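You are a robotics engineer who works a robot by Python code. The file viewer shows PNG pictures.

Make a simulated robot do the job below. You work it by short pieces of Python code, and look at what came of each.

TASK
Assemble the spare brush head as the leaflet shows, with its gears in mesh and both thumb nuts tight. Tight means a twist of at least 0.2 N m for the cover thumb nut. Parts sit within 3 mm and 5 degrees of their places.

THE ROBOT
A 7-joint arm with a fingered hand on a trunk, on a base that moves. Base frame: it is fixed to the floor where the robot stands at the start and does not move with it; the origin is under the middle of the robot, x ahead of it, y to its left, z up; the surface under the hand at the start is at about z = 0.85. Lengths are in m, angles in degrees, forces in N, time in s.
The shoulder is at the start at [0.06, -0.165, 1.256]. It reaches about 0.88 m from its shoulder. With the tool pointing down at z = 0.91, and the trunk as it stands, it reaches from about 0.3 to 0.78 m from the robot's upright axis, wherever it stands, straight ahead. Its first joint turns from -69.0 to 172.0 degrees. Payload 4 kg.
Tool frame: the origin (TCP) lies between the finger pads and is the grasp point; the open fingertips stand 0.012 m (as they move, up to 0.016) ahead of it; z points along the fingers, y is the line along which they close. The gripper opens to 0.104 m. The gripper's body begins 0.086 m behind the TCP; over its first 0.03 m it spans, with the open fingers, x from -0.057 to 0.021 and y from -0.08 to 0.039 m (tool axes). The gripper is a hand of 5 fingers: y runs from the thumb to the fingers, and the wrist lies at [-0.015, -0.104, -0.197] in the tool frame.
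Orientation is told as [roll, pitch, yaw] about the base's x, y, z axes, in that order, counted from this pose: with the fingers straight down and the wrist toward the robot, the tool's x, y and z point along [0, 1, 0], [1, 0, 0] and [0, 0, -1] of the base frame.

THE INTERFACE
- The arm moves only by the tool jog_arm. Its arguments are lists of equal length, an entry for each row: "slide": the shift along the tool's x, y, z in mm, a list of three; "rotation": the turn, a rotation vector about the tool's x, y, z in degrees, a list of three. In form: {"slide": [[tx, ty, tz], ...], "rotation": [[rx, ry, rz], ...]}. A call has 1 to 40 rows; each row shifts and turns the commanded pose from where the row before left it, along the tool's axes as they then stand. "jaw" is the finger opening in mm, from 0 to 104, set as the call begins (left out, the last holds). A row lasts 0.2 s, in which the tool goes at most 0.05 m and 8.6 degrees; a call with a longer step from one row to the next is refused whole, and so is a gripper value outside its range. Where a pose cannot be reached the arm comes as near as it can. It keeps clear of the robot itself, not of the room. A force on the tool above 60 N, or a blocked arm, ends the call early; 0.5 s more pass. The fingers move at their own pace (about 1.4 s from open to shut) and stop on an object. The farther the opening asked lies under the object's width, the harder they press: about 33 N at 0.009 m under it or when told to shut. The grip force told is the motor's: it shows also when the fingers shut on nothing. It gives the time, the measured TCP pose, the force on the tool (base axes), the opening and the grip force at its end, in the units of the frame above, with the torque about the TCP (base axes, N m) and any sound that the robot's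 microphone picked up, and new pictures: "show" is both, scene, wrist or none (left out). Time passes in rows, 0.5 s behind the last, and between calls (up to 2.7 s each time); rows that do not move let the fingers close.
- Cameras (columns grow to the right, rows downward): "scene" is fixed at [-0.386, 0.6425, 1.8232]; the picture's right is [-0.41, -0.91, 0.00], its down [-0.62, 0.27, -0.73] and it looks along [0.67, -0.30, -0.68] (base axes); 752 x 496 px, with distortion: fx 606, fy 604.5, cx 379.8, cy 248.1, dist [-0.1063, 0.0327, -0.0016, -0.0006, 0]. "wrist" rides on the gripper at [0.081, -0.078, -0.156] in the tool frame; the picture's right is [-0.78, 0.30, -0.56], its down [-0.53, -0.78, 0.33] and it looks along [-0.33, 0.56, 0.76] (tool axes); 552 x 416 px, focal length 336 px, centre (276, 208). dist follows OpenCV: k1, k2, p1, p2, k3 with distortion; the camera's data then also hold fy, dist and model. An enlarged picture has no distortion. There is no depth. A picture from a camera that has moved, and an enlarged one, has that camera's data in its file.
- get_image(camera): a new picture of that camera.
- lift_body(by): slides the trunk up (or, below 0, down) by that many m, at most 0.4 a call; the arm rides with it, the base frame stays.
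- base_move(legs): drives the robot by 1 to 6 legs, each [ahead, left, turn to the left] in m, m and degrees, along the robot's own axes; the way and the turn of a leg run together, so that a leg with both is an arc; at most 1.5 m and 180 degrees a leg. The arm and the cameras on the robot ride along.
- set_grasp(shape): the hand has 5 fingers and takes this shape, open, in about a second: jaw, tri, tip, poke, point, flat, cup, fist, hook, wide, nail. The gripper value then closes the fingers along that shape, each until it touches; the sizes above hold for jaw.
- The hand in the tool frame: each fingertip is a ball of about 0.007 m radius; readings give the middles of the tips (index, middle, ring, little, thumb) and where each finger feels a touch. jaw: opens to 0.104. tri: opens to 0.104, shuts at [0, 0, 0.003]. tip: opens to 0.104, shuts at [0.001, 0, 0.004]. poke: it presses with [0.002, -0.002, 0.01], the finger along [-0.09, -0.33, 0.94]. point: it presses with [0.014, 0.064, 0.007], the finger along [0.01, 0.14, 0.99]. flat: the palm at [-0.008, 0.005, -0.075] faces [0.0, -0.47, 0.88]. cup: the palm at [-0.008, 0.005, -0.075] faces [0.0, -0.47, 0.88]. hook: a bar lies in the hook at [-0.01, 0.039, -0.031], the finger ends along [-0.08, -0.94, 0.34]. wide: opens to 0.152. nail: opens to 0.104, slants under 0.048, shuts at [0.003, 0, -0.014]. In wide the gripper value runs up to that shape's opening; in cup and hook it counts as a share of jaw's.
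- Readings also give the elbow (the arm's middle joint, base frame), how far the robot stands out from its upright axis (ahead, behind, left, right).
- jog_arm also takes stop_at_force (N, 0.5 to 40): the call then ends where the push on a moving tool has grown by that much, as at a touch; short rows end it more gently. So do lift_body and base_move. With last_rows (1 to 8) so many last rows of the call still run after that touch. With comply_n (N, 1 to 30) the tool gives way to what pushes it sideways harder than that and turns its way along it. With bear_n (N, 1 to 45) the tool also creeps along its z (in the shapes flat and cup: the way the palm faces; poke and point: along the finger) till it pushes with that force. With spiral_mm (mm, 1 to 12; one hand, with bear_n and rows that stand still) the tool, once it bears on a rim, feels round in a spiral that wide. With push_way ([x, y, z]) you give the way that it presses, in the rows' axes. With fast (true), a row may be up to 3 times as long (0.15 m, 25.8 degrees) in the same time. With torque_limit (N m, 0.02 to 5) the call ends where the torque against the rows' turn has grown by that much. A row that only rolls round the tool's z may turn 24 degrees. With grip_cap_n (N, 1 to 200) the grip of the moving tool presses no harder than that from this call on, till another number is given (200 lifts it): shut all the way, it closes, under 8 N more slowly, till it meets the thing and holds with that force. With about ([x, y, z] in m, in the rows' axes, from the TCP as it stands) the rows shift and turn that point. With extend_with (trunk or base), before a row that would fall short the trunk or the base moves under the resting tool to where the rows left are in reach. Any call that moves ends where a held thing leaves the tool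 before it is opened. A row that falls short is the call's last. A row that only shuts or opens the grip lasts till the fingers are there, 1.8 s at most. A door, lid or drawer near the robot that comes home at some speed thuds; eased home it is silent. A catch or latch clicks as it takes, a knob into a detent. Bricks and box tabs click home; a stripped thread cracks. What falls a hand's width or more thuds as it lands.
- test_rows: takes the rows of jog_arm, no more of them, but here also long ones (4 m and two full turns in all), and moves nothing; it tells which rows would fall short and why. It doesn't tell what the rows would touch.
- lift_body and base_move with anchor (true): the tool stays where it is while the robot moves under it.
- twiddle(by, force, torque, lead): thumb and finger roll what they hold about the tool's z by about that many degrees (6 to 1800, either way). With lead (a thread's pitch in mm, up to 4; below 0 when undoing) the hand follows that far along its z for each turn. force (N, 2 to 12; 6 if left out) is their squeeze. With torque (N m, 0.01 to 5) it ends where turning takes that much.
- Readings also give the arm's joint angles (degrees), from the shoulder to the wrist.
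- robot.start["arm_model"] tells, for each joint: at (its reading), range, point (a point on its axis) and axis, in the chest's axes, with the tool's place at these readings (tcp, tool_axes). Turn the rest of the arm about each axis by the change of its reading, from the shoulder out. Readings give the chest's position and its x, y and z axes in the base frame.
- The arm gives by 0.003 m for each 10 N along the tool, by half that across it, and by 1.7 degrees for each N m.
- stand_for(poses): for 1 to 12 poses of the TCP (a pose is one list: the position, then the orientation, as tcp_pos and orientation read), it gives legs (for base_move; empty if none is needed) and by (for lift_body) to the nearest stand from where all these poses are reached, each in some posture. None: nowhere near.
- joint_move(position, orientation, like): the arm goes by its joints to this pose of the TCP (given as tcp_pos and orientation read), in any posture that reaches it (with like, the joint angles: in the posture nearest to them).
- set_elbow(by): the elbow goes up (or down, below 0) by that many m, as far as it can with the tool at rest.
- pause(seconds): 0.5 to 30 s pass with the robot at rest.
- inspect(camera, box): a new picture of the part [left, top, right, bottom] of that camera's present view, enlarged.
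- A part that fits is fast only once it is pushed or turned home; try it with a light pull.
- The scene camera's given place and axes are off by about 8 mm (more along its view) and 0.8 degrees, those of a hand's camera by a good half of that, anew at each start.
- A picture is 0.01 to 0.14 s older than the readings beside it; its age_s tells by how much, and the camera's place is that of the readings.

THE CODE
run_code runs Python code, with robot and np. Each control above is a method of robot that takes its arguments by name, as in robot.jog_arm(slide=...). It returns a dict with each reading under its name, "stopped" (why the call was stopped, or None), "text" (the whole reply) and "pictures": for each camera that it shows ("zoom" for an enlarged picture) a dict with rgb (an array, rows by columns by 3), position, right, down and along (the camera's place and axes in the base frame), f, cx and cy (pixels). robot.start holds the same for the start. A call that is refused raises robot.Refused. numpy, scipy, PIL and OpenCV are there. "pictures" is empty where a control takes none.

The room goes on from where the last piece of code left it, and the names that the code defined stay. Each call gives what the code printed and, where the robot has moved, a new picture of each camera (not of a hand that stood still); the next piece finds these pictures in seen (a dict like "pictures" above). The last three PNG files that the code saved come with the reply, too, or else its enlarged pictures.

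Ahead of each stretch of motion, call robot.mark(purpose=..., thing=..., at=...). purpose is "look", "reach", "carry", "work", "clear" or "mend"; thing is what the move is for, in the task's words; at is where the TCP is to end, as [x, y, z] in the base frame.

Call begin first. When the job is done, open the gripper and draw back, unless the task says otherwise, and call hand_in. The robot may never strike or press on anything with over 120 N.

Request:
begin()

```text
The code runs in /workdir/runs/start0.
clock: 0.0
tcp_pos: [0.535, -0.1127, 1.0936]
orientation: [0.0, 0.1, -0.1]
wrist_force: [-1.0, 0.1, 0.4]
torque: [-0.01, 0.02, 0.02]
gripper_width: 0.1036
finger_force: 0.0
shape: jaw
fingertips: [[0.0058, 0.0575, 0.0031], [-0.011, 0.0592, 0.0036], [-0.0281, 0.0589, 0.0007], [-0.0431, 0.0576, -0.0187], [0.0003, -0.0586, 0.0021]]
joint angles: [45.3, 21.8, -23.6, 118.6, 25.7, -115.2, 33.8]
elbow: [0.2989, -0.2838, 1.0449]
trunk travel left (down, up): [-0.751, 0.159]
robot x, y, heading: [-0.0004, -0.0014, 0.1]
stands out: [0.612, 0.24, 0.24, 0.357]
chest position: [0.0025, -0.0028, 1.2577]
chest axes: [[1.0, 0.0, -0.0025], [0.0, 1.0, 0.002], [0.0025, -0.002, 1.0]]
at 0 s; pictures: scene, wrist
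```

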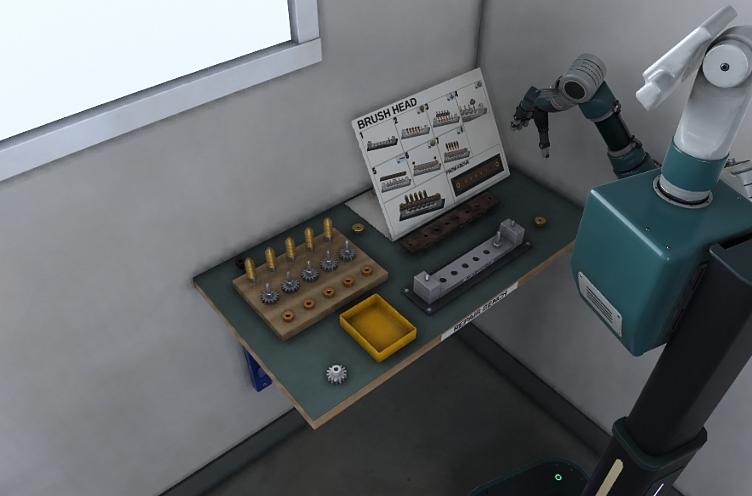

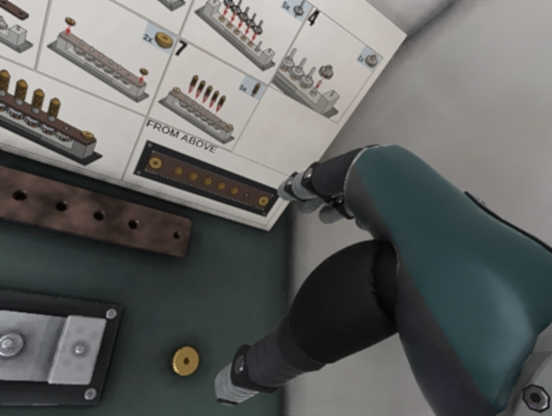

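```python
from PIL import Image
import pickle
print(robot.start.keys())
print(robot.start['arm_model'])
for k,v in robot.start['pictures'].items():
    print(k,{a:b for a,b in v.items() if a!='rgb'})
r=robot.inspect(camera='scene',box=[340,60,520,250])
print(r['text'])
z=r['pictures']['zoom']; print(z['rgb'].shape,{a:b for a,b in z.items() if a!='rgb'})
r=robot.inspect(camera='scene',box=[220,200,400,350])
r=robot.inspect(camera='scene',box=[390,180,570,330])
```

```text
dict_keys(['stopped', 'text', 'clock', 'tcp_pos', 'orientation', 'wrist_force', 'torque', 'gripper_width', 'finger_force', 'shape', 'fingertips', 'joint angles', 'elbow', 'trunk travel left (down, up)', 'robot x, y, heading', 'stands out', 'chest position', 'chest axes', 'pictures', 'arm_model'])
{'at': [45.27, 21.79, -23.61, 118.57, 25.73, -115.18, 33.8], 'range': [[-66.0, 170.0], [-23.0, 147.0], [-147.0, 147.0], [2.0, 144.0], [-164.0, 164.0], [-115.0, 115.0], [-172.0, 172.0]], 'point': [[0.0568, -0.0925, 0.0002], [0.0568, -0.1625, 0.0004], [0.1243, -0.2005, -0.066], [0.2967, -0.2817, -0.21], [0.3504, -0.2329, -0.1351], [0.4248, -0.1228, 0.0373], [0.458, -0.1229, -0.0065]], 'axis': [[0.0, -1.0, 0.002], [-0.7019, -0.0014, -0.7122], [0.6613, -0.3725, -0.651], [0.0389, -0.8498, 0.5257], [0.3416, 0.5057, 0.7922], [0.4428, -0.8301, 0.339], [0.6049, -0.0026, -0.7963]], 'slides': [False, False, False, False, False, False, False], 'tcp': [0.53, -0.1084, -0.1596], 'tool_axes': [[0.0002, 1.0, -0.0031], [1.0, -0.0002, 0.0038], [0.0038, -0.0031, -1.0]]}
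scene {'position': array([-0.386 ,  0.6425,  1.8232]), 'right': array([-0.4051, -0.9143,  0.    ]), 'down': array([-0.6202,  0.2748, -0.7347]), 'along': array([ 0.6717, -0.2977, -0.6784]), 'f': 606.0, 'cx': 379.8, 'cy': 248.1, 'fy': 604.5, 'dist': array([-0.1063,  0.0327, -0.0016, -0.0006,  0.    ]), 'model': 'radial', 'age_s': 0.047}
wrist {'position': array([ 0.4573, -0.0313,  1.248 ]), 'right': array([ 0.2958, -0.7766,  0.5563]), 'down': array([-0.7783, -0.5335, -0.3311]), 'along': array([ 0.5539, -0.335 , -0.7623]), 'f': 336.3, 'cx': 276.0, 'cy': 208.0, 'age_s': 0.023}
2.57 times; it has an f, cx and cy of its own
(497, 752, 3) {'position': array([-0.386 ,  0.6425,  1.8232]), 'right': array([-0.4051, -0.9143,  0.    ]), 'down': array([-0.6202,  0.2748, -0.7347]), 'along': array([ 0.6717, -0.2977, -0.6784]), 'f': 1558.9, 'cx': 244.5, 'cy': 491.9, 'age_s': 0.047}
at 0 s; pictures: 002_zoom.png, 003_zoom.png, 004_zoom.png
```

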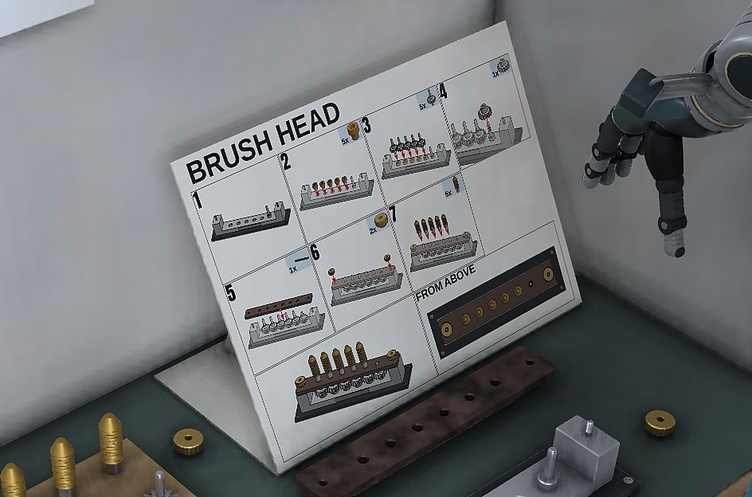

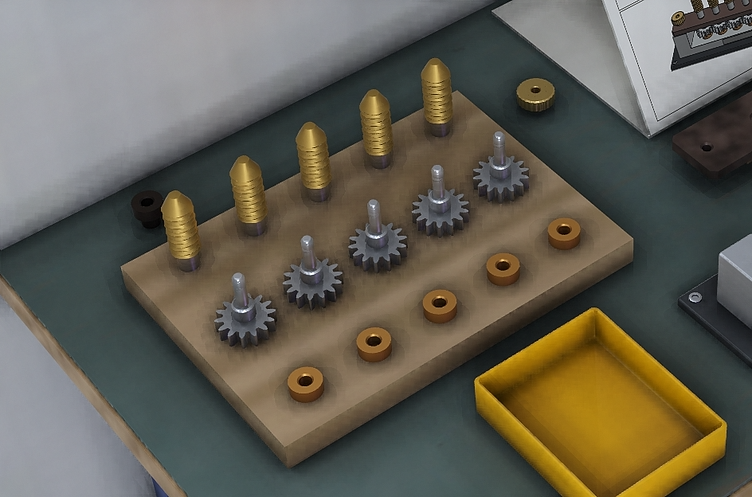

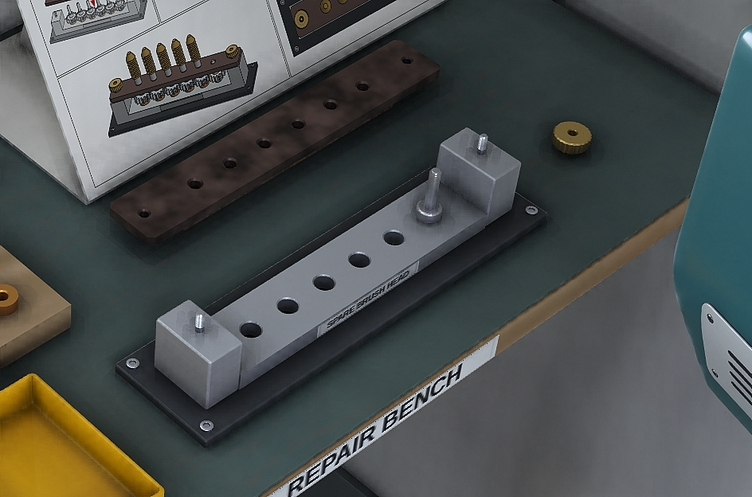

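```python
import cv2
def zoom(cam,box,name=None):
    r=robot.inspect(camera=cam,box=box)
    z=r['pictures']['zoom']
    return z
z=zoom('scene',[355,95,445,165])
z=zoom('scene',[415,75,505,150])
z=zoom('scene',[365,145,455,225])
```

```text
at 0 s; pictures: 005_zoom.png, 006_zoom.png, 007_zoom.png
```

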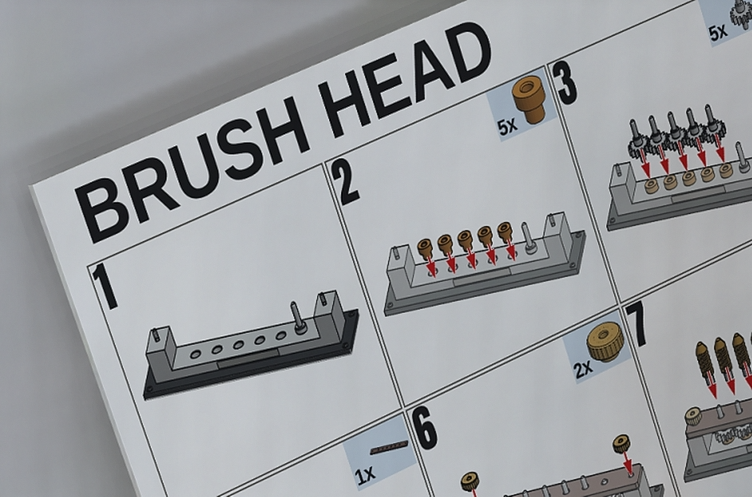

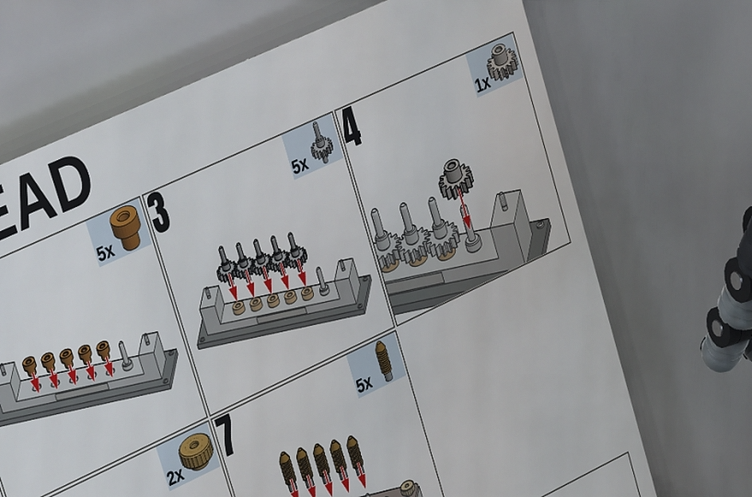

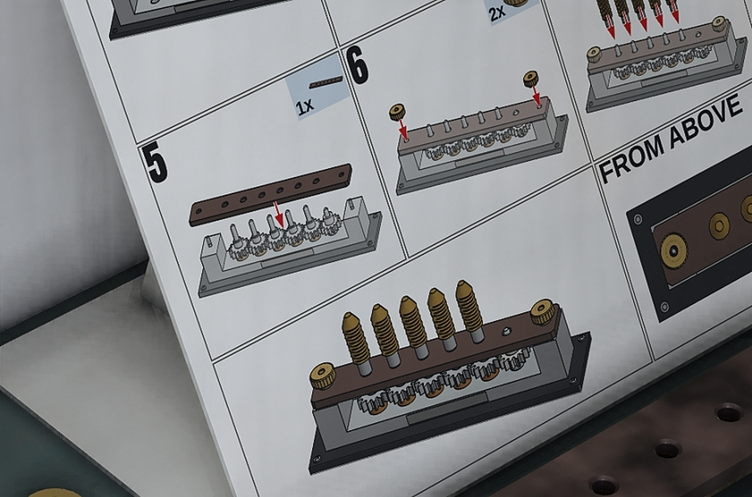

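```python
z=zoom('wrist',[190,0,400,140])
z=zoom('wrist',[120,50,300,230])
z=zoom('wrist',[0,0,180,180])
```

```text
at 0 s; pictures: 008_zoom.png, 009_zoom.png, 010_zoom.png
```

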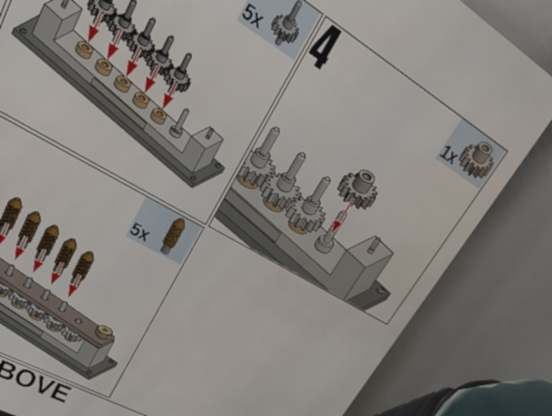

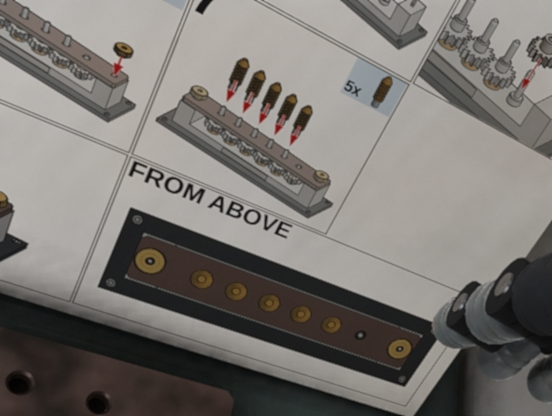

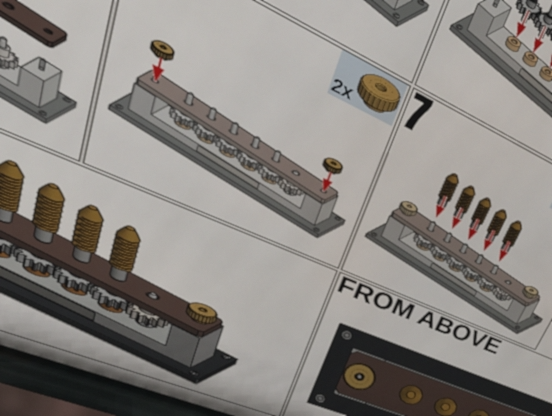

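```python
Z={}
Z['gear']=zoom('scene',[300,345,380,400])
Z['trayL']=zoom('scene',[225,245,345,335])
Z['trayR']=zoom('scene',[290,205,410,295])
for k in Z: print(k,Z[k]['f'],Z[k]['cx'],Z[k]['cy'])
```

```text
gear 5360.1 730.7 -862.6
trayL 3306.6 897.0 16.7
trayR 3328.5 540.3 237.6
at 0 s; pictures: 011_zoom.png, 012_zoom.png, 013_zoom.png
```

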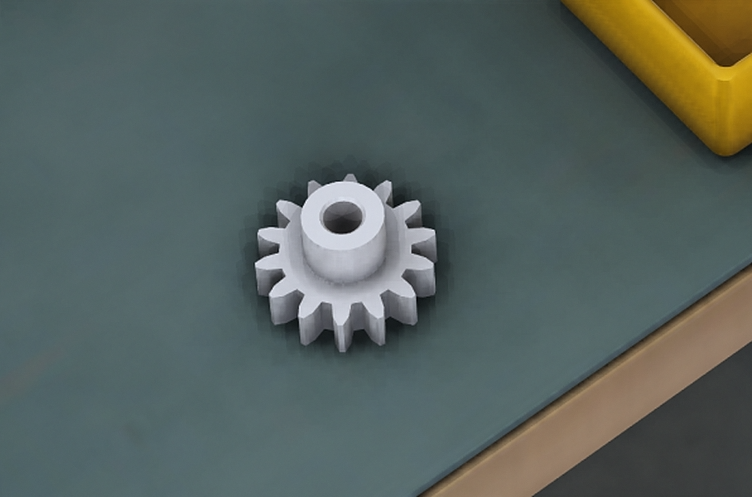

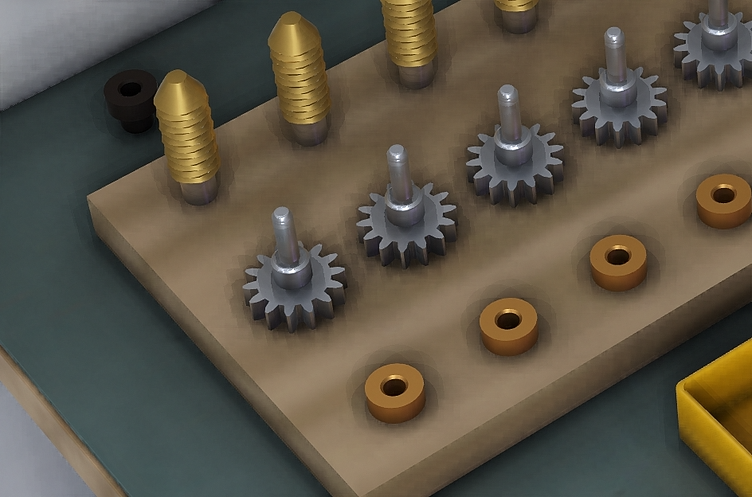

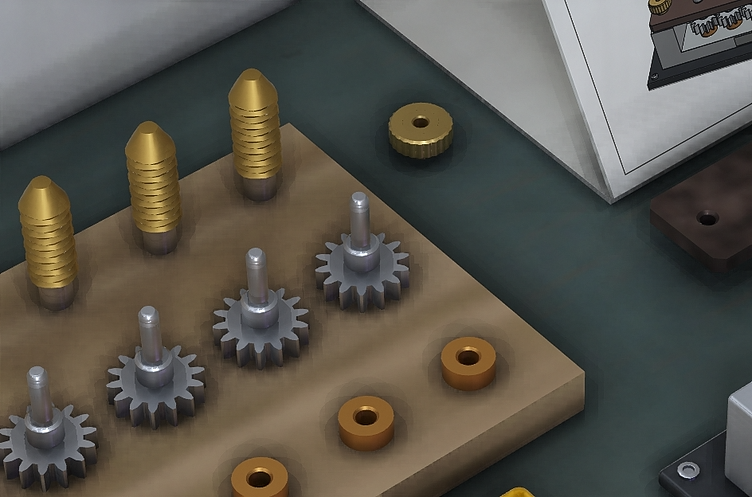

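```python
Z['hL']=zoom('scene',[395,240,515,320])
Z['hR']=zoom('scene',[445,195,565,275])
Z['cov']=zoom('scene',[390,183,510,263])
for k in Z: print(k,Z[k]['f'],Z[k]['cx'],Z[k]['cy'])
```

```text
gear 5360.1 730.7 -862.6
trayL 3306.6 897.0 16.7
trayR 3328.5 540.3 237.6
hL 3726.5 -89.9 49.8
hR 3714.8 -398.0 329.2
cov 3734.4 -59.0 404.2
at 0 s; pictures: 014_zoom.png, 015_zoom.png, 016_zoom.png
```

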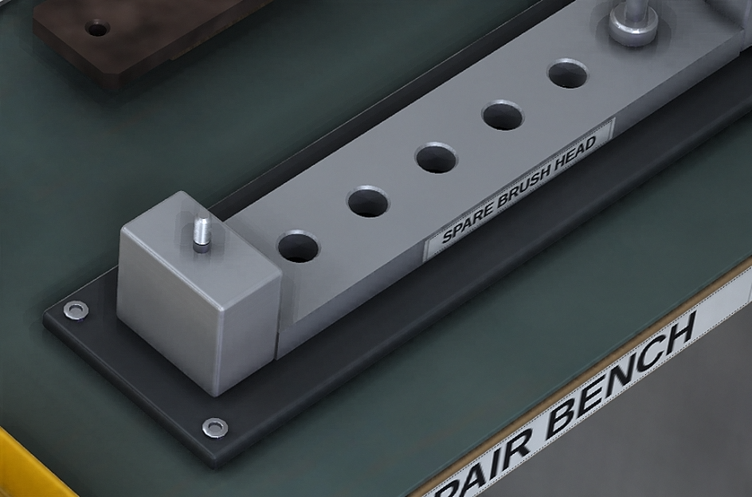

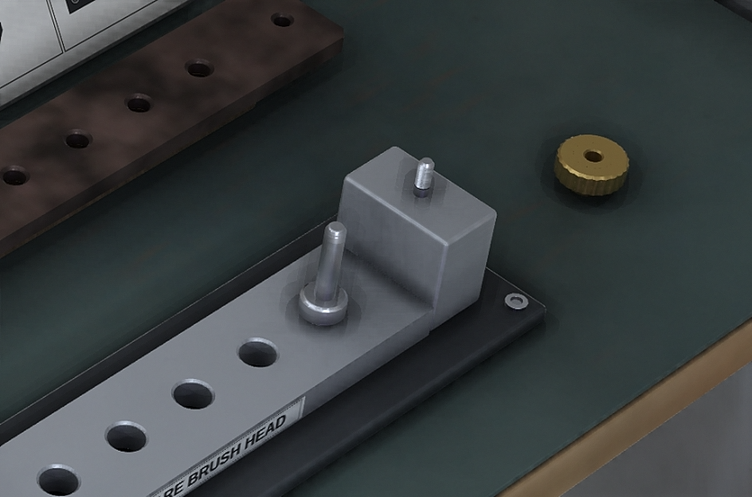

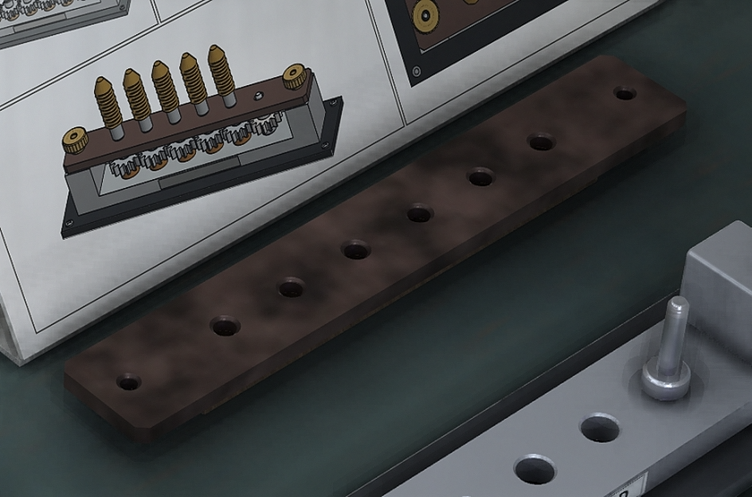

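```python
from scipy.spatial.transform import Rotation as Rot
np.set_printoptions(precision=4,suppress=True,linewidth=160)
def ray(p,u,v):
    if 'dist' in p and p.get('dist') is not None:
        K=np.array([[p['f'],0,p['cx']],[0,p.get('fy',p['f']),p['cy']],[0,0,1]])
        x,y=cv2.undistortPoints(np.array([[[u,v]]],float),K,np.array(p['dist']))[0,0]
    else:
        x,y=(u-p['cx'])/p['f'],(v-p['cy'])/p['f']
    d=x*np.array(p['right'])+y*np.array(p['down'])+np.array(p['along'])
    return np.array(p['position']),d/np.linalg.norm(d)
def onz(p,u,v,z):
    o,d=ray(p,u,v); return o+d*(z-o[2])/d[2]
def proj(p,X):
    d=np.array(X)-p['position']; 
    c=np.array([d@p['right'],d@p['down'],d@p['along']])
    x,y=c[0]/c[2],c[1]/c[2]
    if 'dist' in p:
        k1,k2,p1,p2,k3=p['dist']; r2=x*x+y*y; g=1+k1*r2+k2*r2*r2+k3*r2**3
        x,y=x*g+2*p1*x*y+p2*(r2+2*x*x),y*g+p1*(r2+2*y*y)+2*p2*x*y
    return np.array([p['cx']+p['f']*x,p['cy']+p.get('fy',p['f'])*y])
def tri(obs):
    A=np.zeros((3,3));b=np.zeros(3)
    for p,u,v in obs:
        o,d=ray(p,u,v);M=np.eye(3)-np.outer(d,d);A+=M;b+=M@o
    X=np.linalg.solve(A,b)
    return X,[np.linalg.norm(np.cross(X-ray(p,u,v)[0],ray(p,u,v)[1])) for p,u,v in obs]
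S0=robot.start['pictures']['scene'];W0=robot.start['pictures']['wrist']
print('nutR',tri([(Z['hR'],593,156),(W0,186,361)]))
print('studR top',tri([(Z['hR'],426,161),(W0,81,350)]))
print('cov hole R',tri([(Z['hR'],282,20),(W0,176,235)]))
print('screw',tri([(Z['hR'],516,301),(W0,90,394)]))
for n,p,u,v,z in [('gear',Z['gear'],343,216,.87),('bush1',Z['trayL'],394,386,.875),('bush5',Z['trayR'],468,357,.875),('g1',Z['trayL'],281,212,.91),('g5',Z['trayR'],359,197,.91),('br1',Z['trayL'],176,75,.92),('br5',Z['trayR'],251,73,.92),('nutL',Z['trayR'],421,122,.86),
  ('h1',Z['hL'],298,246,.875),('h2',Z['hL'],368,201,.875),('h3',Z['hL'],436,157,.875),('h4',Z['hL'],502,115,.875),('h5',Z['hL'],567,73,.875),('studL',Z['hL'],202,221,.91),('cL',Z['cov'],128,382,.862),('cR',Z['cov'],625,93,.862)]:
    print(n,onz(p,u,v,z))
for u,v in [(193,279),(315,430),(575,243),(345,204)]: print(onz(S0,u,v,.85))
Z['hand']=zoom('scene',[490,50,640,175])
ZW={}
ZW['a']=zoom('wrist',[0,150,260,416])
ZW['b']=zoom('wrist',[200,130,380,416])
```

```text
nutR (array([ 0.4963, -0.1718,  0.867 ]), [np.float64(0.008600311684469543), np.float64(0.00860031168446954)])
studR top (array([ 0.4672, -0.0659,  0.9251]), [np.float64(0.007023539255085957), np.float64(0.0070235392550858896)])
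cov hole R (array([ 0.603 , -0.0916,  0.8894]), [np.float64(0.007640721476914451), np.float64(0.0076407214769144355)])
screw (array([ 0.4406, -0.0994,  0.8629]), [np.float64(0.007689559797336591), np.float64(0.007689559797336567)])
gear [0.2787 0.4391 0.87  ]
bush1 [0.442 0.483 0.875]
bush5 [0.4996 0.2819 0.875 ]
g1 [0.513  0.5019 0.91  ]
g5 [0.5707 0.2998 0.91  ]
br1 [0.5926 0.5204 0.92  ]
br5 [0.6516 0.3164 0.92  ]
nutL [0.6582 0.2376 0.86  ]
h1 [0.4033 0.1421 0.875 ]
h2 [0.413  0.1084 0.875 ]
h3 [0.4228 0.0748 0.875 ]
h4 [0.4322 0.0415 0.875 ]
h5 [0.442  0.0078 0.875 ]
studL [0.3981 0.1851 0.91  ]
cL [0.5482 0.1503 0.862 ]
cR [ 0.6251 -0.1176  0.862 ]
[0.6541 0.6441 0.85  ]
[0.182  0.5183 0.85  ]
[ 0.4028 -0.2231  0.85  ]
[0.7671 0.2294 0.85  ]
at 0 s; pictures: 017_zoom.png, 018_zoom.png, 019_zoom.png
```

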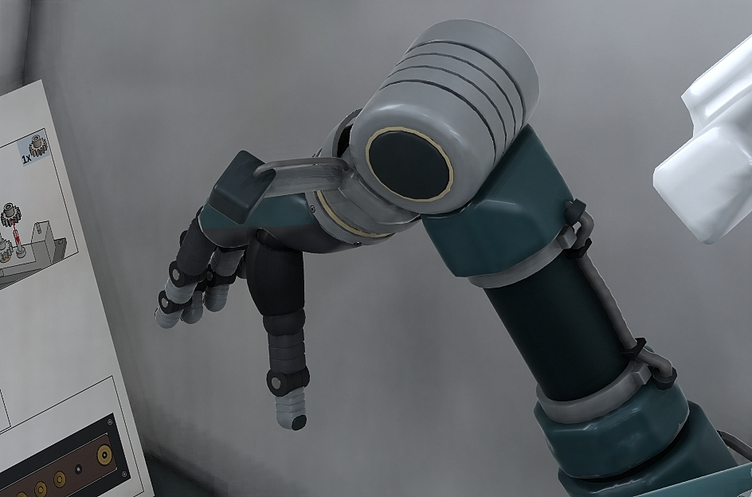

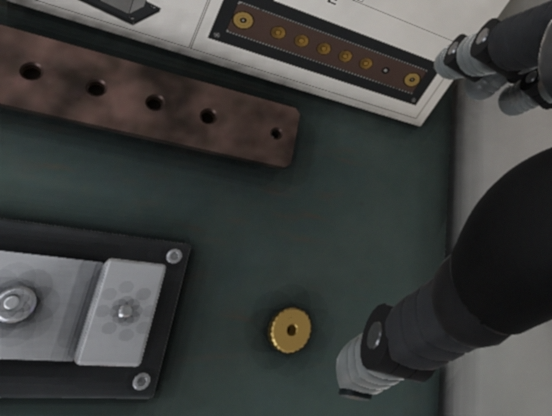

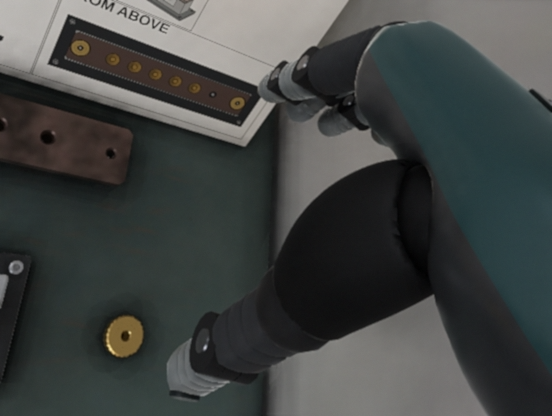

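```python
from scipy.optimize import least_squares
AM=robot.start['arm_model']
R0=np.array([[0,1,0],[1,0,0],[0,0,-1.]]).T
def Rof(o): return Rot.from_euler('xyz',o,degrees=True).as_matrix()@R0
def oriof(R): return Rot.from_matrix(R@R0.T).as_euler('xyz',degrees=True)
q0=np.array(AM['at']);AX=np.array(AM['axis']);AX/=np.linalg.norm(AX,axis=1)[:,None];PT=np.array(AM['point']);RG=np.array(AM['range'])
def fk(q):
    R=np.eye(3);t=np.zeros(3);pts=[]
    for i in range(7):
        pts.append(R@PT[i]+t)
        Ri=Rot.from_rotvec(AX[i]*np.radians(q[i]-q0[i])).as_matrix()
        t=t+R@(PT[i]-Ri@PT[i]);R=R@Ri
    return R@np.array(AM['tcp'])+t,R@np.array(AM['tool_axes']).T,pts
def ik(p,R,stand,qs=None):
    bx,by,h,dz=stand
    Rb=Rot.from_euler('z',h,degrees=True).as_matrix()
    pc=Rb.T@(np.array(p)-np.array([bx,by,1.2577+dz]))-np.array([0.0025,-0.0014,0]);Rc=Rb.T@R
    qs=np.clip(q0 if qs is None else qs,RG[:,0]+1,RG[:,1]-1)
    mid=RG.mean(1);half=(RG[:,1]-RG[:,0])/2
    def f(q):
        a,B,_=fk(q)
        return np.r_[(a-pc)*1000,Rot.from_matrix(B@Rc.T).as_rotvec()*300,0.5*((q-mid)/half)**3]
    s=least_squares(f,qs,bounds=(RG[:,0],RG[:,1]),max_nfev=40)
    return s.x,np.linalg.norm(s.fun[:6]),np.min(np.minimum(s.x-RG[:,0],RG[:,1]-s.x))
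T={'lg':(0.279,0.439,.87),'b1':(0.442,0.483,.88),'b5':(0.5,0.282,.88),'g1':(0.513,0.502,.91),'br1':(0.593,0.52,.92),'br1u':(0.593,0.52,.98),'nL':(0.658,0.238,.86),'h1':(0.403,0.142,.89),'h1u':(0.403,0.142,1.0),'h5':(0.442,0.008,.89),'sR':(0.467,-0.08,.93),'nR':(0.496,-0.172,.86),'cov':(0.587,0.016,.86)}
for stand in [(0.04,0.06,25,0.0),(0.04,0.06,25,0.08),(0.03,0.14,16,0.05)]:
    print(stand)
    for k,p in T.items():
        s=''
        for yaw in (0,16,35,55,75):
            q,e,m=ik(p,Rof([0,0,yaw]),stand)
            s+=f' | {yaw}: e{e:5.1f} m{m:4.0f}'
        print(f'{k:5s}',s)
print(robot.stand_for(poses=[list(p)+[0,0,30] for k,p in T.items() if k!='br1']))
```

```text
(0.04, 0.06, 25, 0.0)
lg     | 0: e  0.0 m   1 | 16: e  0.0 m   8 | 35: e  0.0 m  16 | 55: e  0.0 m  21 | 75: e  0.0 m  22
b1     | 0: e  0.0 m   6 | 16: e  0.0 m  12 | 35: e  0.0 m  17 | 55: e  0.0 m  23 | 75: e  0.0 m  26
b5     | 0: e  0.0 m  12 | 16: e  0.0 m  21 | 35: e  0.0 m  31 | 55: e  0.0 m  37 | 75: e  0.0 m  41
g1     | 0: e  0.0 m   5 | 16: e  0.0 m  12 | 35: e  0.0 m  16 | 55: e  0.0 m  18 | 75: e  0.0 m  22
br1    | 0: e 12.8 m   0 | 16: e  0.0 m   2 | 35: e  0.0 m  12 | 55: e  0.0 m  15 | 75: e  0.0 m  11
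br1u   | 0: e  5.4 m   0 | 16: e  0.0 m   7 | 35: e  0.0 m  14 | 55: e  0.0 m  13 | 75: e  0.0 m  12
nL     | 0: e  0.0 m  31 | 16: e  0.0 m  38 | 35: e  0.0 m  38 | 55: e  0.0 m  52 | 75: e  0.0 m  53
h1     | 0: e  0.0 m   4 | 16: e  0.0 m   6 | 35: e  0.0 m   5 | 55: e  0.0 m   7 | 75: e  0.0 m  11
h1u    | 0: e  0.9 m   0 | 16: e 15.2 m   0 | 35: e 20.7 m   0 | 55: e 10.6 m   0 | 75: e  0.0 m   2
h5     | 0: e  0.0 m   1 | 16: e  0.0 m   2 | 35: e  0.0 m   4 | 55: e  0.0 m   9 | 75: e  0.0 m  15
sR     | 0: e  2.0 m   0 | 16: e  0.0 m   2 | 35: e  0.0 m   6 | 55: e  0.0 m  13 | 75: e  0.0 m  19
nR     | 0: e  0.0 m  16 | 16: e  0.0 m  20 | 35: e  0.0 m  25 | 55: e  0.0 m  32 | 75: e  0.0 m  21
cov    | 0: e  0.0 m  28 | 16: e  0.0 m  28 | 35: e  0.0 m  32 | 55: e  0.0 m  37 | 75: e  0.0 m  45
(0.04, 0.06, 25, 0.08)
lg     | 0: e  0.0 m   5 | 16: e  0.0 m  11 | 35: e  0.0 m  17 | 55: e  0.0 m  22 | 75: e  0.0 m  25
b1     | 0: e  0.0 m   5 | 16: e  0.0 m  10 | 35: e  0.0 m  17 | 55: e  0.0 m  22 | 75: e  0.0 m  24
b5     | 0: e  0.0 m  24 | 16: e  0.0 m  33 | 35: e  0.0 m  42 | 55: e  0.0 m  42 | 75: e  0.0 m  48
g1     | 0: e  0.0 m   0 | 16: e  0.0 m   9 | 35: e  0.0 m  13 | 55: e  0.0 m  16 | 75: e  0.0 m  20
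br1    | 0: e 29.3 m   0 | 16: e 11.8 m   0 | 35: e  0.0 m   1 | 55: e  0.0 m   4 | 75: e  9.8 m   3
br1u   | 0: e 16.2 m   0 | 16: e  0.0 m   1 | 35: e  0.0 m  10 | 55: e  0.0 m  14 | 75: e  0.0 m   9
nL     | 0: e  0.0 m  35 | 16: e  0.0 m  38 | 35: e  0.0 m  37 | 55: e  0.0 m  39 | 75: e  0.0 m  49
h1     | 0: e  0.0 m  19 | 16: e  0.0 m  17 | 35: e  0.0 m  16 | 55: e  0.0 m  18 | 75: e  0.0 m  22
h1u    | 0: e  0.0 m   4 | 16: e  0.0 m   3 | 35: e  0.0 m   2 | 55: e  0.0 m   4 | 75: e  0.0 m   8
h5     | 0: e  0.0 m  13 | 16: e  0.0 m  13 | 35: e  0.0 m  15 | 55: e  0.0 m  19 | 75: e  0.0 m  24
sR     | 0: e  0.0 m   9 | 16: e  0.0 m  11 | 35: e  0.0 m  15 | 55: e  0.0 m  21 | 75: e  0.0 m  27
nR     | 0: e  0.0 m  27 | 16: e  0.0 m  31 | 35: e  0.0 m  36 | 55: e  0.0 m  42 | 75: e  0.0 m   9
cov    | 0: e  0.0 m  38 | 16: e  0.0 m  39 | 35: e  0.0 m  42 | 55: e  0.0 m  48 | 75: e  0.0 m  55
(0.03, 0.14, 16, 0.05)
lg     | 0: e  0.0 m   8 | 16: e  0.0 m  15 | 35: e  0.0 m  21 | 55: e  0.0 m  24 | 75: e  0.0 m  28
b1     | 0: e  0.0 m  12 | 16: e  0.0 m  18 | 35: e  0.0 m  23 | 55: e  0.0 m  27 | 75: e  0.0 m  28
b5     | 0: e  0.0 m  23 | 16: e  0.0 m  32 | 35: e  0.0 m  37 | 55: e  0.0 m  40 | 75: e  0.0 m  45
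g1     | 0: e  0.0 m   9 | 16: e  0.0 m  14 | 35: e  0.0 m  18 | 55: e  0.0 m  23 | 75: e  0.0 m  24
br1    | 0: e  0.0 m   1 | 16: e  0.0 m   8 | 35: e  0.0 m  12 | 55: e  0.0 m  13 | 75: e  0.0 m  14
br1u   | 0: e  0.0 m   5 | 16: e  0.0 m  11 | 35: e  0.0 m  15 | 55: e  0.0 m  15 | 75: e  0.0 m  17
nL     | 0: e  0.0 m  36 | 16: e  0.0 m  36 | 35: e  0.0 m  36 | 55: e  0.0 m  48 | 75: e  0.0 m  49
h1     | 0: e  0.0 m  12 | 16: e  0.0 m  11 | 35: e  0.0 m  11 | 55: e  0.0 m  14 | 75: e  0.0 m  19
h1u    | 0: e  4.8 m   0 | 16: e 12.1 m   0 | 35: e  7.7 m   0 | 55: e  0.0 m   2 | 75: e  0.0 m   8
h5     | 0: e  0.0 m  11 | 16: e  0.0 m  13 | 35: e  0.0 m  16 | 55: e  0.0 m  22 | 75: e  0.0 m  28
sR     | 0: e  0.0 m  12 | 16: e  0.0 m  15 | 35: e  0.0 m  21 | 55: e  0.0 m  27 | 75: e  0.0 m  28
nR     | 0: e  0.0 m  33 | 16: e  0.0 m  37 | 35: e  0.0 m  29 | 55: e  0.0 m  15 | 75: e  0.0 m  38
cov    | 0: e  0.0 m  38 | 16: e  0.0 m  40 | 35: e  0.0 m  44 | 55: e  0.0 m  51 | 75: e  0.0 m  55
{'stopped': None, 'text': 'legs: [[0.0, 0.3, 0.0]]\nby: -0.1', 'legs': [[0.0, 0.3, 0.0]], 'by': -0.1, 'pictures': {}}
at 0 s; pictures: scene, wrist
```

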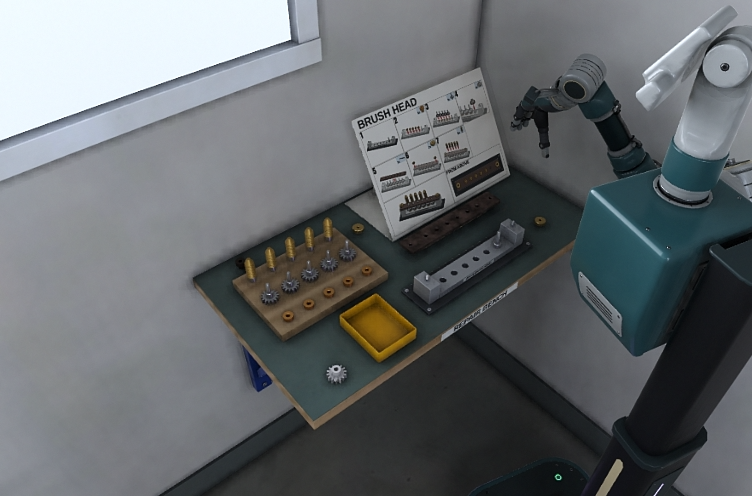

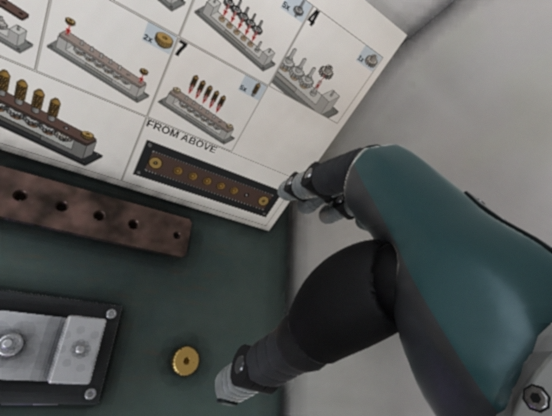

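```python
def ony(p,u,v,y):
    o,d=ray(p,u,v); return o+d*(y-o[1])/d[1]
for y in (0.10,0.13,0.16):
    print(y,[ony(S0,u,v,y) for u,v in [(592,190),(571,262),(638,355),(679,262)]])
print('neck',ony(S0,683,192,0),'head',ony(S0,724,67,0.05),ony(S0,637,95,0.05),ony(S0,730,6,0.05))
import itertools
def body(stand):
    bx,by,h,dz=stand
    Rb=Rot.from_euler('z',h,degrees=True).as_matrix()
    ch=np.array([ony(S0,u,v,0.13) for u,v in [(592,190),(571,262),(638,355),(679,262)]])
    ch=np.r_[ch,ch*[1,-1,1]]
    hd=np.array([ony(S0,u,v,0.06) for u,v in [(637,95),(650,108),(645,70),(730,6),(745,70),(675,140),(720,160)]]);hd=np.r_[hd,hd*[1,-1,1]]
    return [(Rb@a.T).T+[bx,by,dz] for a in (ch,hd)]
ims=[]
for stand in [(0.04,0.06,25,0.05),(0.03,0.14,16,0.05),(0.02,0.08,30,0.08),(0.0,0.12,25,0.1)]:
    im=S0['rgb'].copy()
    for b in body(stand):
        hull=cv2.convexHull(np.array([proj(S0,x) for x in b]).astype(np.int32))
        cv2.polylines(im,[hull],True,(255,0,0),1)
    cv2.putText(im,str(stand),(200,40),0,0.6,(255,0,0),1)
    ims.append(im[:400,180:680])
Image.fromarray(np.vstack([np.hstack(ims[:2]),np.hstack(ims[2:])])).save('occ.png')
```

```text
0.1 [array([0.1055, 0.1   , 1.316 ]), array([0.1052, 0.1   , 1.1759]), array([-0.0652,  0.1   ,  1.1424]), array([-0.0615,  0.1   ,  1.3228])]
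0.13 [array([0.0783, 0.13  , 1.344 ]), array([0.0781, 0.13  , 1.2117]), array([-0.083,  0.13 ,  1.18 ]), array([-0.0794,  0.13  ,  1.3505])]
0.16 [array([0.0511, 0.16  , 1.3721]), array([0.0509, 0.16  , 1.2475]), array([-0.1007,  0.16  ,  1.2177]), array([-0.0974,  0.16  ,  1.3782])]
neck [0.0365 0.     1.3307] head [0.0143 0.05   1.5353] [0.1208 0.05   1.4463] [0.0339 0.05   1.5967]
at 0 s; pictures: occ.png
```

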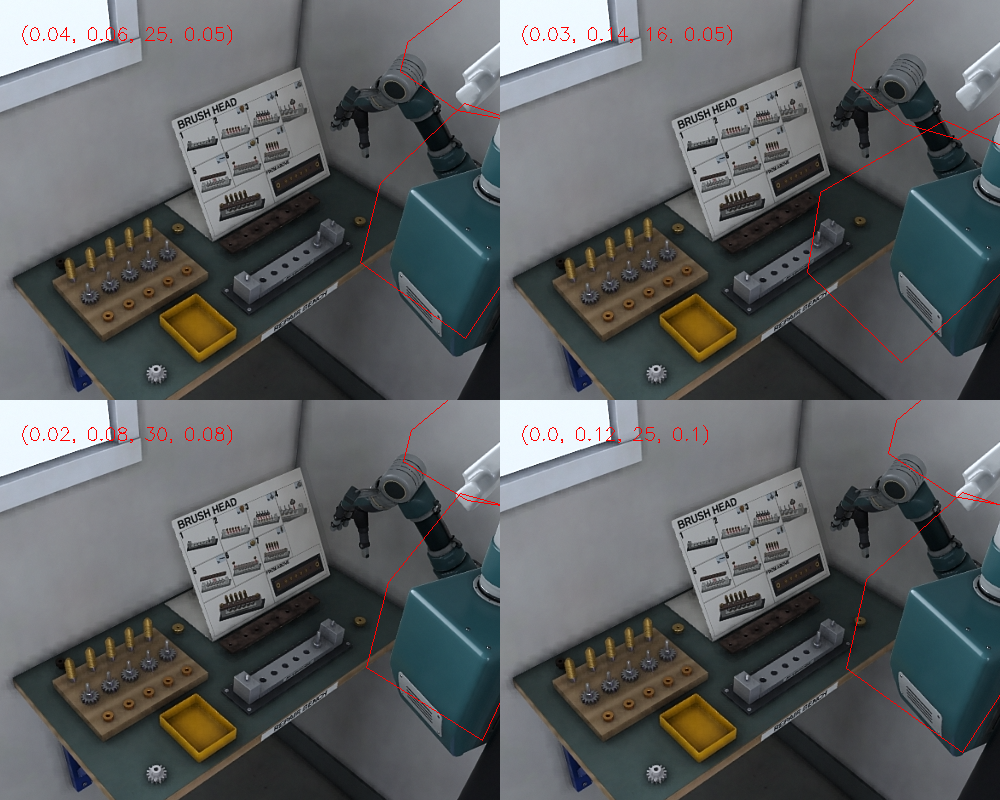

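```python
A=np.radians(16.1);U=np.array([np.cos(A),np.sin(A),0]);V=np.array([-np.sin(A),np.cos(A),0])
def uvz(p): p=np.array(p);return np.array([p@U,p@V,p[2]])
def xyz(u,v,z): return u*U+v*V+np.array([0,0,z])
X,e=tri([(S0,480,68),(W0,406,35)]);print('leaf top right',X,uvz(X),e)
X,e=tri([(S0,509,175),(W0,269,231)]);print('leaf bot right',X,uvz(X),e)
print('leaf bot left',uvz(onz(S0,394,241,.85)))
print('table right edge',uvz(onz(W0,291,300,.85)),uvz(onz(W0,284,410,.85)),uvz(onz(S0,530,180,.85)),uvz(onz(S0,580,210,.85)))
for stand in [(0.03,0.11,25,0.06),(0.02,0.12,20,0.06),(0.03,0.11,20,0.07),(0.04,0.10,18,0.07)]:
    print(stand)
    for yaw in (16,35):
        s=''
        for k,p in T.items():
            q,e,m=ik(p,Rof([0,0,yaw]),stand)
            s+=f' {k}:{e:.0f}/{m:.0f}'
        print(yaw,s)
```

```text
leaf top right [ 0.7899 -0.1473  1.1369] [ 0.7181 -0.3606  1.1369] [np.float64(0.007248410408981934), np.float64(0.007248410408982077)]
leaf bot right [ 0.6856 -0.2041  0.872 ] [ 0.6021 -0.3863  0.872 ] [np.float64(0.00724055530200632), np.float64(0.0072405553020062925)]
leaf bot left [0.6121 0.0046 0.85  ]
table right edge [ 0.5255 -0.4422  0.85  ] [ 0.3899 -0.4396  0.85  ] [ 0.5615 -0.442   0.85  ] [ 0.3941 -0.4408  0.85  ]
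(0.03, 0.11, 25, 0.06)
16  lg:0/15 b1:0/22 b5:0/32 g1:0/18 br1:0/11 br1u:0/14 nL:0/43 h1:0/11 h1u:16/0 h5:0/11 sR:0/13 nR:0/34 cov:0/37
35  lg:0/25 b1:0/26 b5:0/37 g1:0/22 br1:0/15 br1u:0/21 nL:0/42 h1:0/11 h1u:15/0 h5:0/14 sR:0/18 nR:0/40 cov:0/41
(0.02, 0.12, 20, 0.06)
16  lg:0/16 b1:0/18 b5:0/34 g1:0/15 br1:0/7 br1u:0/9 nL:0/39 h1:0/13 h1u:2/0 h5:0/14 sR:0/16 nR:0/30 cov:0/41
35  lg:0/23 b1:0/24 b5:0/40 g1:0/18 br1:0/10 br1u:0/17 nL:0/37 h1:0/13 h1u:0/0 h5:0/17 sR:0/21 nR:0/43 cov:0/45
(0.03, 0.11, 20, 0.07)
16  lg:0/16 b1:0/16 b5:0/34 g1:0/13 br1:0/4 br1u:0/7 nL:0/38 h1:0/14 h1u:0/0 h5:0/14 sR:0/15 nR:0/36 cov:0/41
35  lg:0/21 b1:0/21 b5:0/41 g1:0/17 br1:0/8 br1u:0/15 nL:0/36 h1:0/14 h1u:0/0 h5:0/17 sR:0/20 nR:0/42 cov:0/45
(0.04, 0.1, 18, 0.07)
16  lg:0/12 b1:0/12 b5:0/33 g1:0/9 br1:4/0 br1u:0/4 nL:0/34 h1:0/15 h1u:0/1 h5:0/13 sR:0/13 nR:0/34 cov:0/40
35  lg:0/17 b1:0/17 b5:0/41 g1:0/13 br1:0/6 br1u:0/10 nL:0/36 h1:0/15 h1u:0/1 h5:0/16 sR:0/18 nR:0/39 cov:0/44
at 0 s; pictures: none, as the robot has not moved
```

```python
LOG=[];PICS={}
def st(r):
    global CUR
    CUR=r;LOG.append({k:v for k,v in r.items() if k!='pictures'})
    return r
def snap(name,cam,box=None):
    r=robot.inspect(camera=cam,box=box) if box is not None else robot.get_image(camera=cam)
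    p=dict(r['pictures']['zoom' if box is not None else cam]);p['cam']=cam
    p['tcp']=np.array(CUR['tcp_pos']);p['ori']=np.array(CUR['orientation']);p['tips']=np.array(CUR['fingertips'])
    PICS[name]=p;return p
CUR=robot.start
snap('w0','wrist');snap('w0a','wrist',[0,260,210,416]);snap('w0b','wrist',[0,150,210,306])
snap('s0hand','scene',[495,85,595,165])
robot.mark(purpose='reach',thing='stand at the bench for the first bushing',at=[0.535,-0.113,1.174])
r=st(robot.lift_body(by=0.08));print(r['text'])
snap('w1','wrist')
robot.mark(purpose='reach',thing='stand at the bench for the first bushing',at=[0.558,0.216,1.174])
r=st(robot.base_move(legs=[[0.02,0.12,22]]));print(r['text'])
snap('w2','wrist')
```

```text
clock: 1.6
tcp_pos: [0.536, -0.1139, 1.1728]
orientation: [0.0, 0.2, -0.1]
wrist_force: [0.0, 0.0, 0.1]
torque: [0.01, 0.01, 0.01]
gripper_width: 0.1036
finger_force: 0.0
shape: jaw
fingertips: [[0.0058, 0.0575, 0.0031], [-0.011, 0.0592, 0.0036], [-0.0281, 0.0589, 0.0007], [-0.0431, 0.0576, -0.0187], [0.0003, -0.0586, 0.0021]]
joint angles: [45.4, 21.8, -23.5, 118.5, 25.8, -115.3, 33.8]
elbow: [0.3012, -0.2847, 1.1238]
trunk travel left (down, up): [-0.831, 0.079]
robot x, y, heading: [-0.0004, -0.0014, 0.1]
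stands out: [0.612, 0.24, 0.24, 0.357]
chest position: [0.0035, -0.0036, 1.3365]
chest axes: [[1.0, 0.0, -0.0026], [0.0, 1.0, 0.0021], [0.0026, -0.0021, 1.0]]
clock: 3.6
tcp_pos: [0.5353, 0.2164, 1.1747]
orientation: [0.1, 0.1, 21.9]
wrist_force: [-0.2, -0.2, -0.5]
torque: [-0.01, 0.03, -0.02]
gripper_width: 0.1036
finger_force: 0.1
shape: jaw
fingertips: [[0.0058, 0.0575, 0.0031], [-0.011, 0.0592, 0.0036], [-0.0281, 0.0589, 0.0007], [-0.0431, 0.0576, -0.0187], [0.0003, -0.0586, 0.0021]]
joint angles: [45.4, 21.7, -23.6, 118.5, 25.8, -115.4, 33.8]
elbow: [0.38, -0.0324, 1.1241]
trunk travel left (down, up): [-0.83, 0.08]
robot x, y, heading: [-0.0051, 0.1246, 22.1]
stands out: [0.612, 0.24, 0.24, 0.356]
chest position: [0.0, 0.1203, 1.3344]
chest axes: [[0.9277, 0.3734, -0.0027], [-0.3734, 0.9277, 0.0015], [0.003, -0.0004, 1.0]]
at 4 s; pictures: scene, wrist, 023_zoom.png, 024_zoom.png, 025_zoom.png
```

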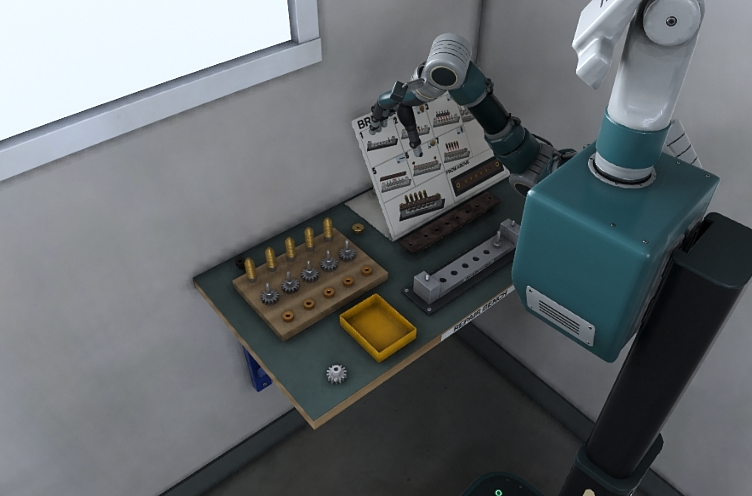

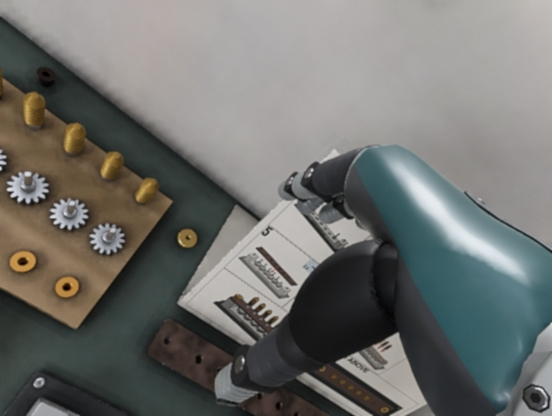

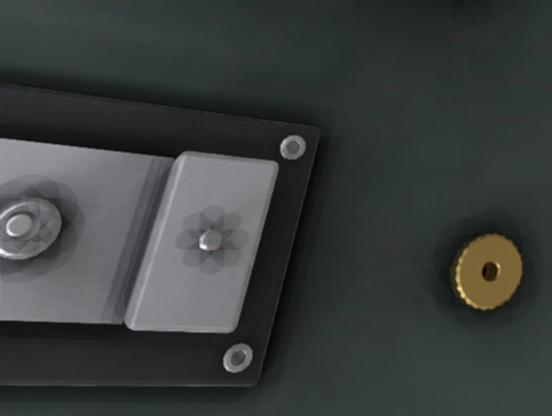

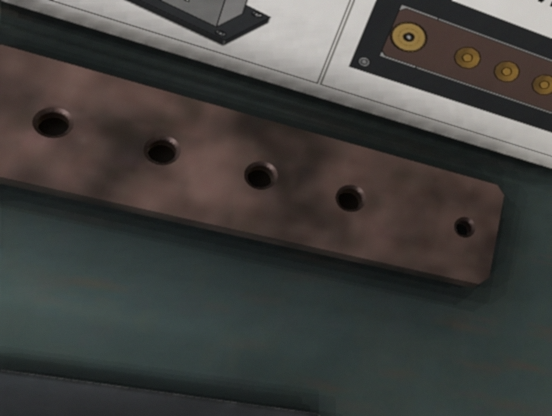

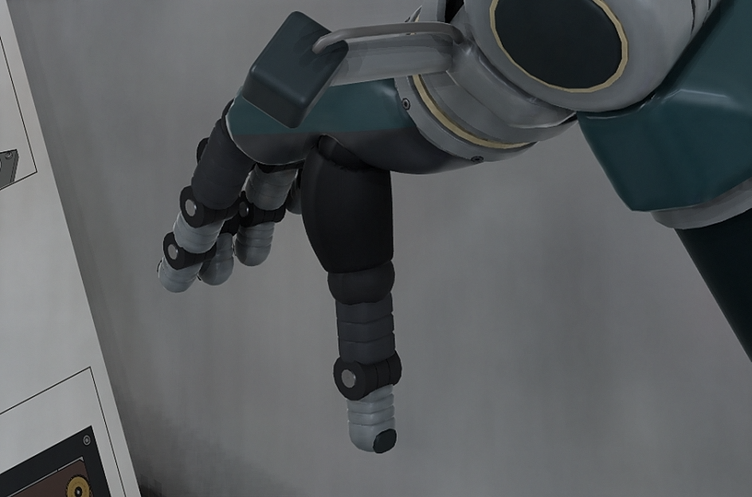

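```python
snap('w2a','wrist',[0,170,212,330]);snap('w2b','wrist',[0,256,212,416]);snap('w2c','wrist',[0,55,212,215])
```

```text
at 4 s; pictures: 031_zoom.png, 032_zoom.png, 033_zoom.png
```

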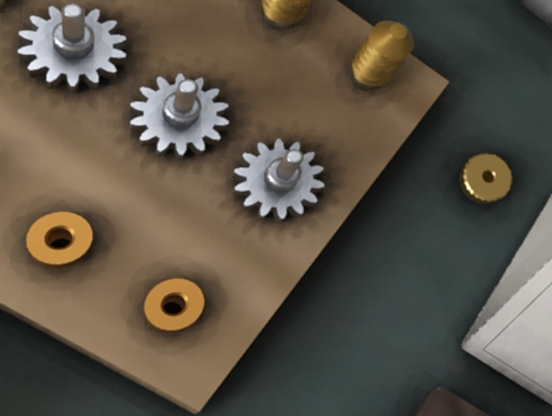

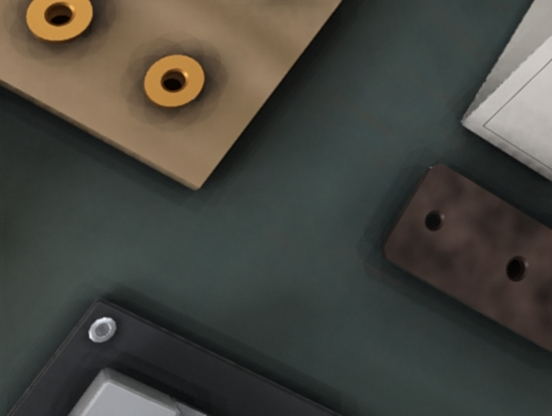

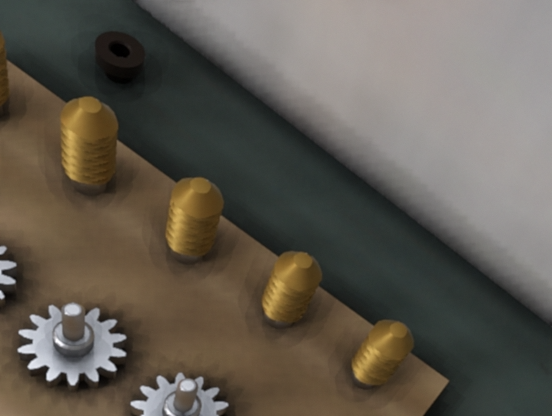

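```python
def show(p,name,box=None,k=2,marks=None,grid=None):
    im=Image.fromarray(p['rgb'])
    if box is None: box=[0,0,im.width,im.height]
    im=im.crop(box).resize((int((box[2]-box[0])*k),int((box[3]-box[1])*k)),Image.BICUBIC)
    a=np.array(im)
    if marks is not None:
        for m in marks:
            x,y=(m[0]-box[0]+0.5)*k-0.5,(m[1]-box[1]+0.5)*k-0.5
            if abs(x)<5000 and abs(y)<5000: cv2.drawMarker(a,(int(round(x)),int(round(y))),(255,0,0),cv2.MARKER_CROSS,9,1)
    if name: Image.fromarray(a).save(name)
    return a
show(PICS['w1'],'a.png',[0,200,300,416],3)
p=snap('s2hand','scene',[355,85,455,165]);show(p,'b.png',k=1)
```

```text
at 4 s; pictures: a.png, b.png
```

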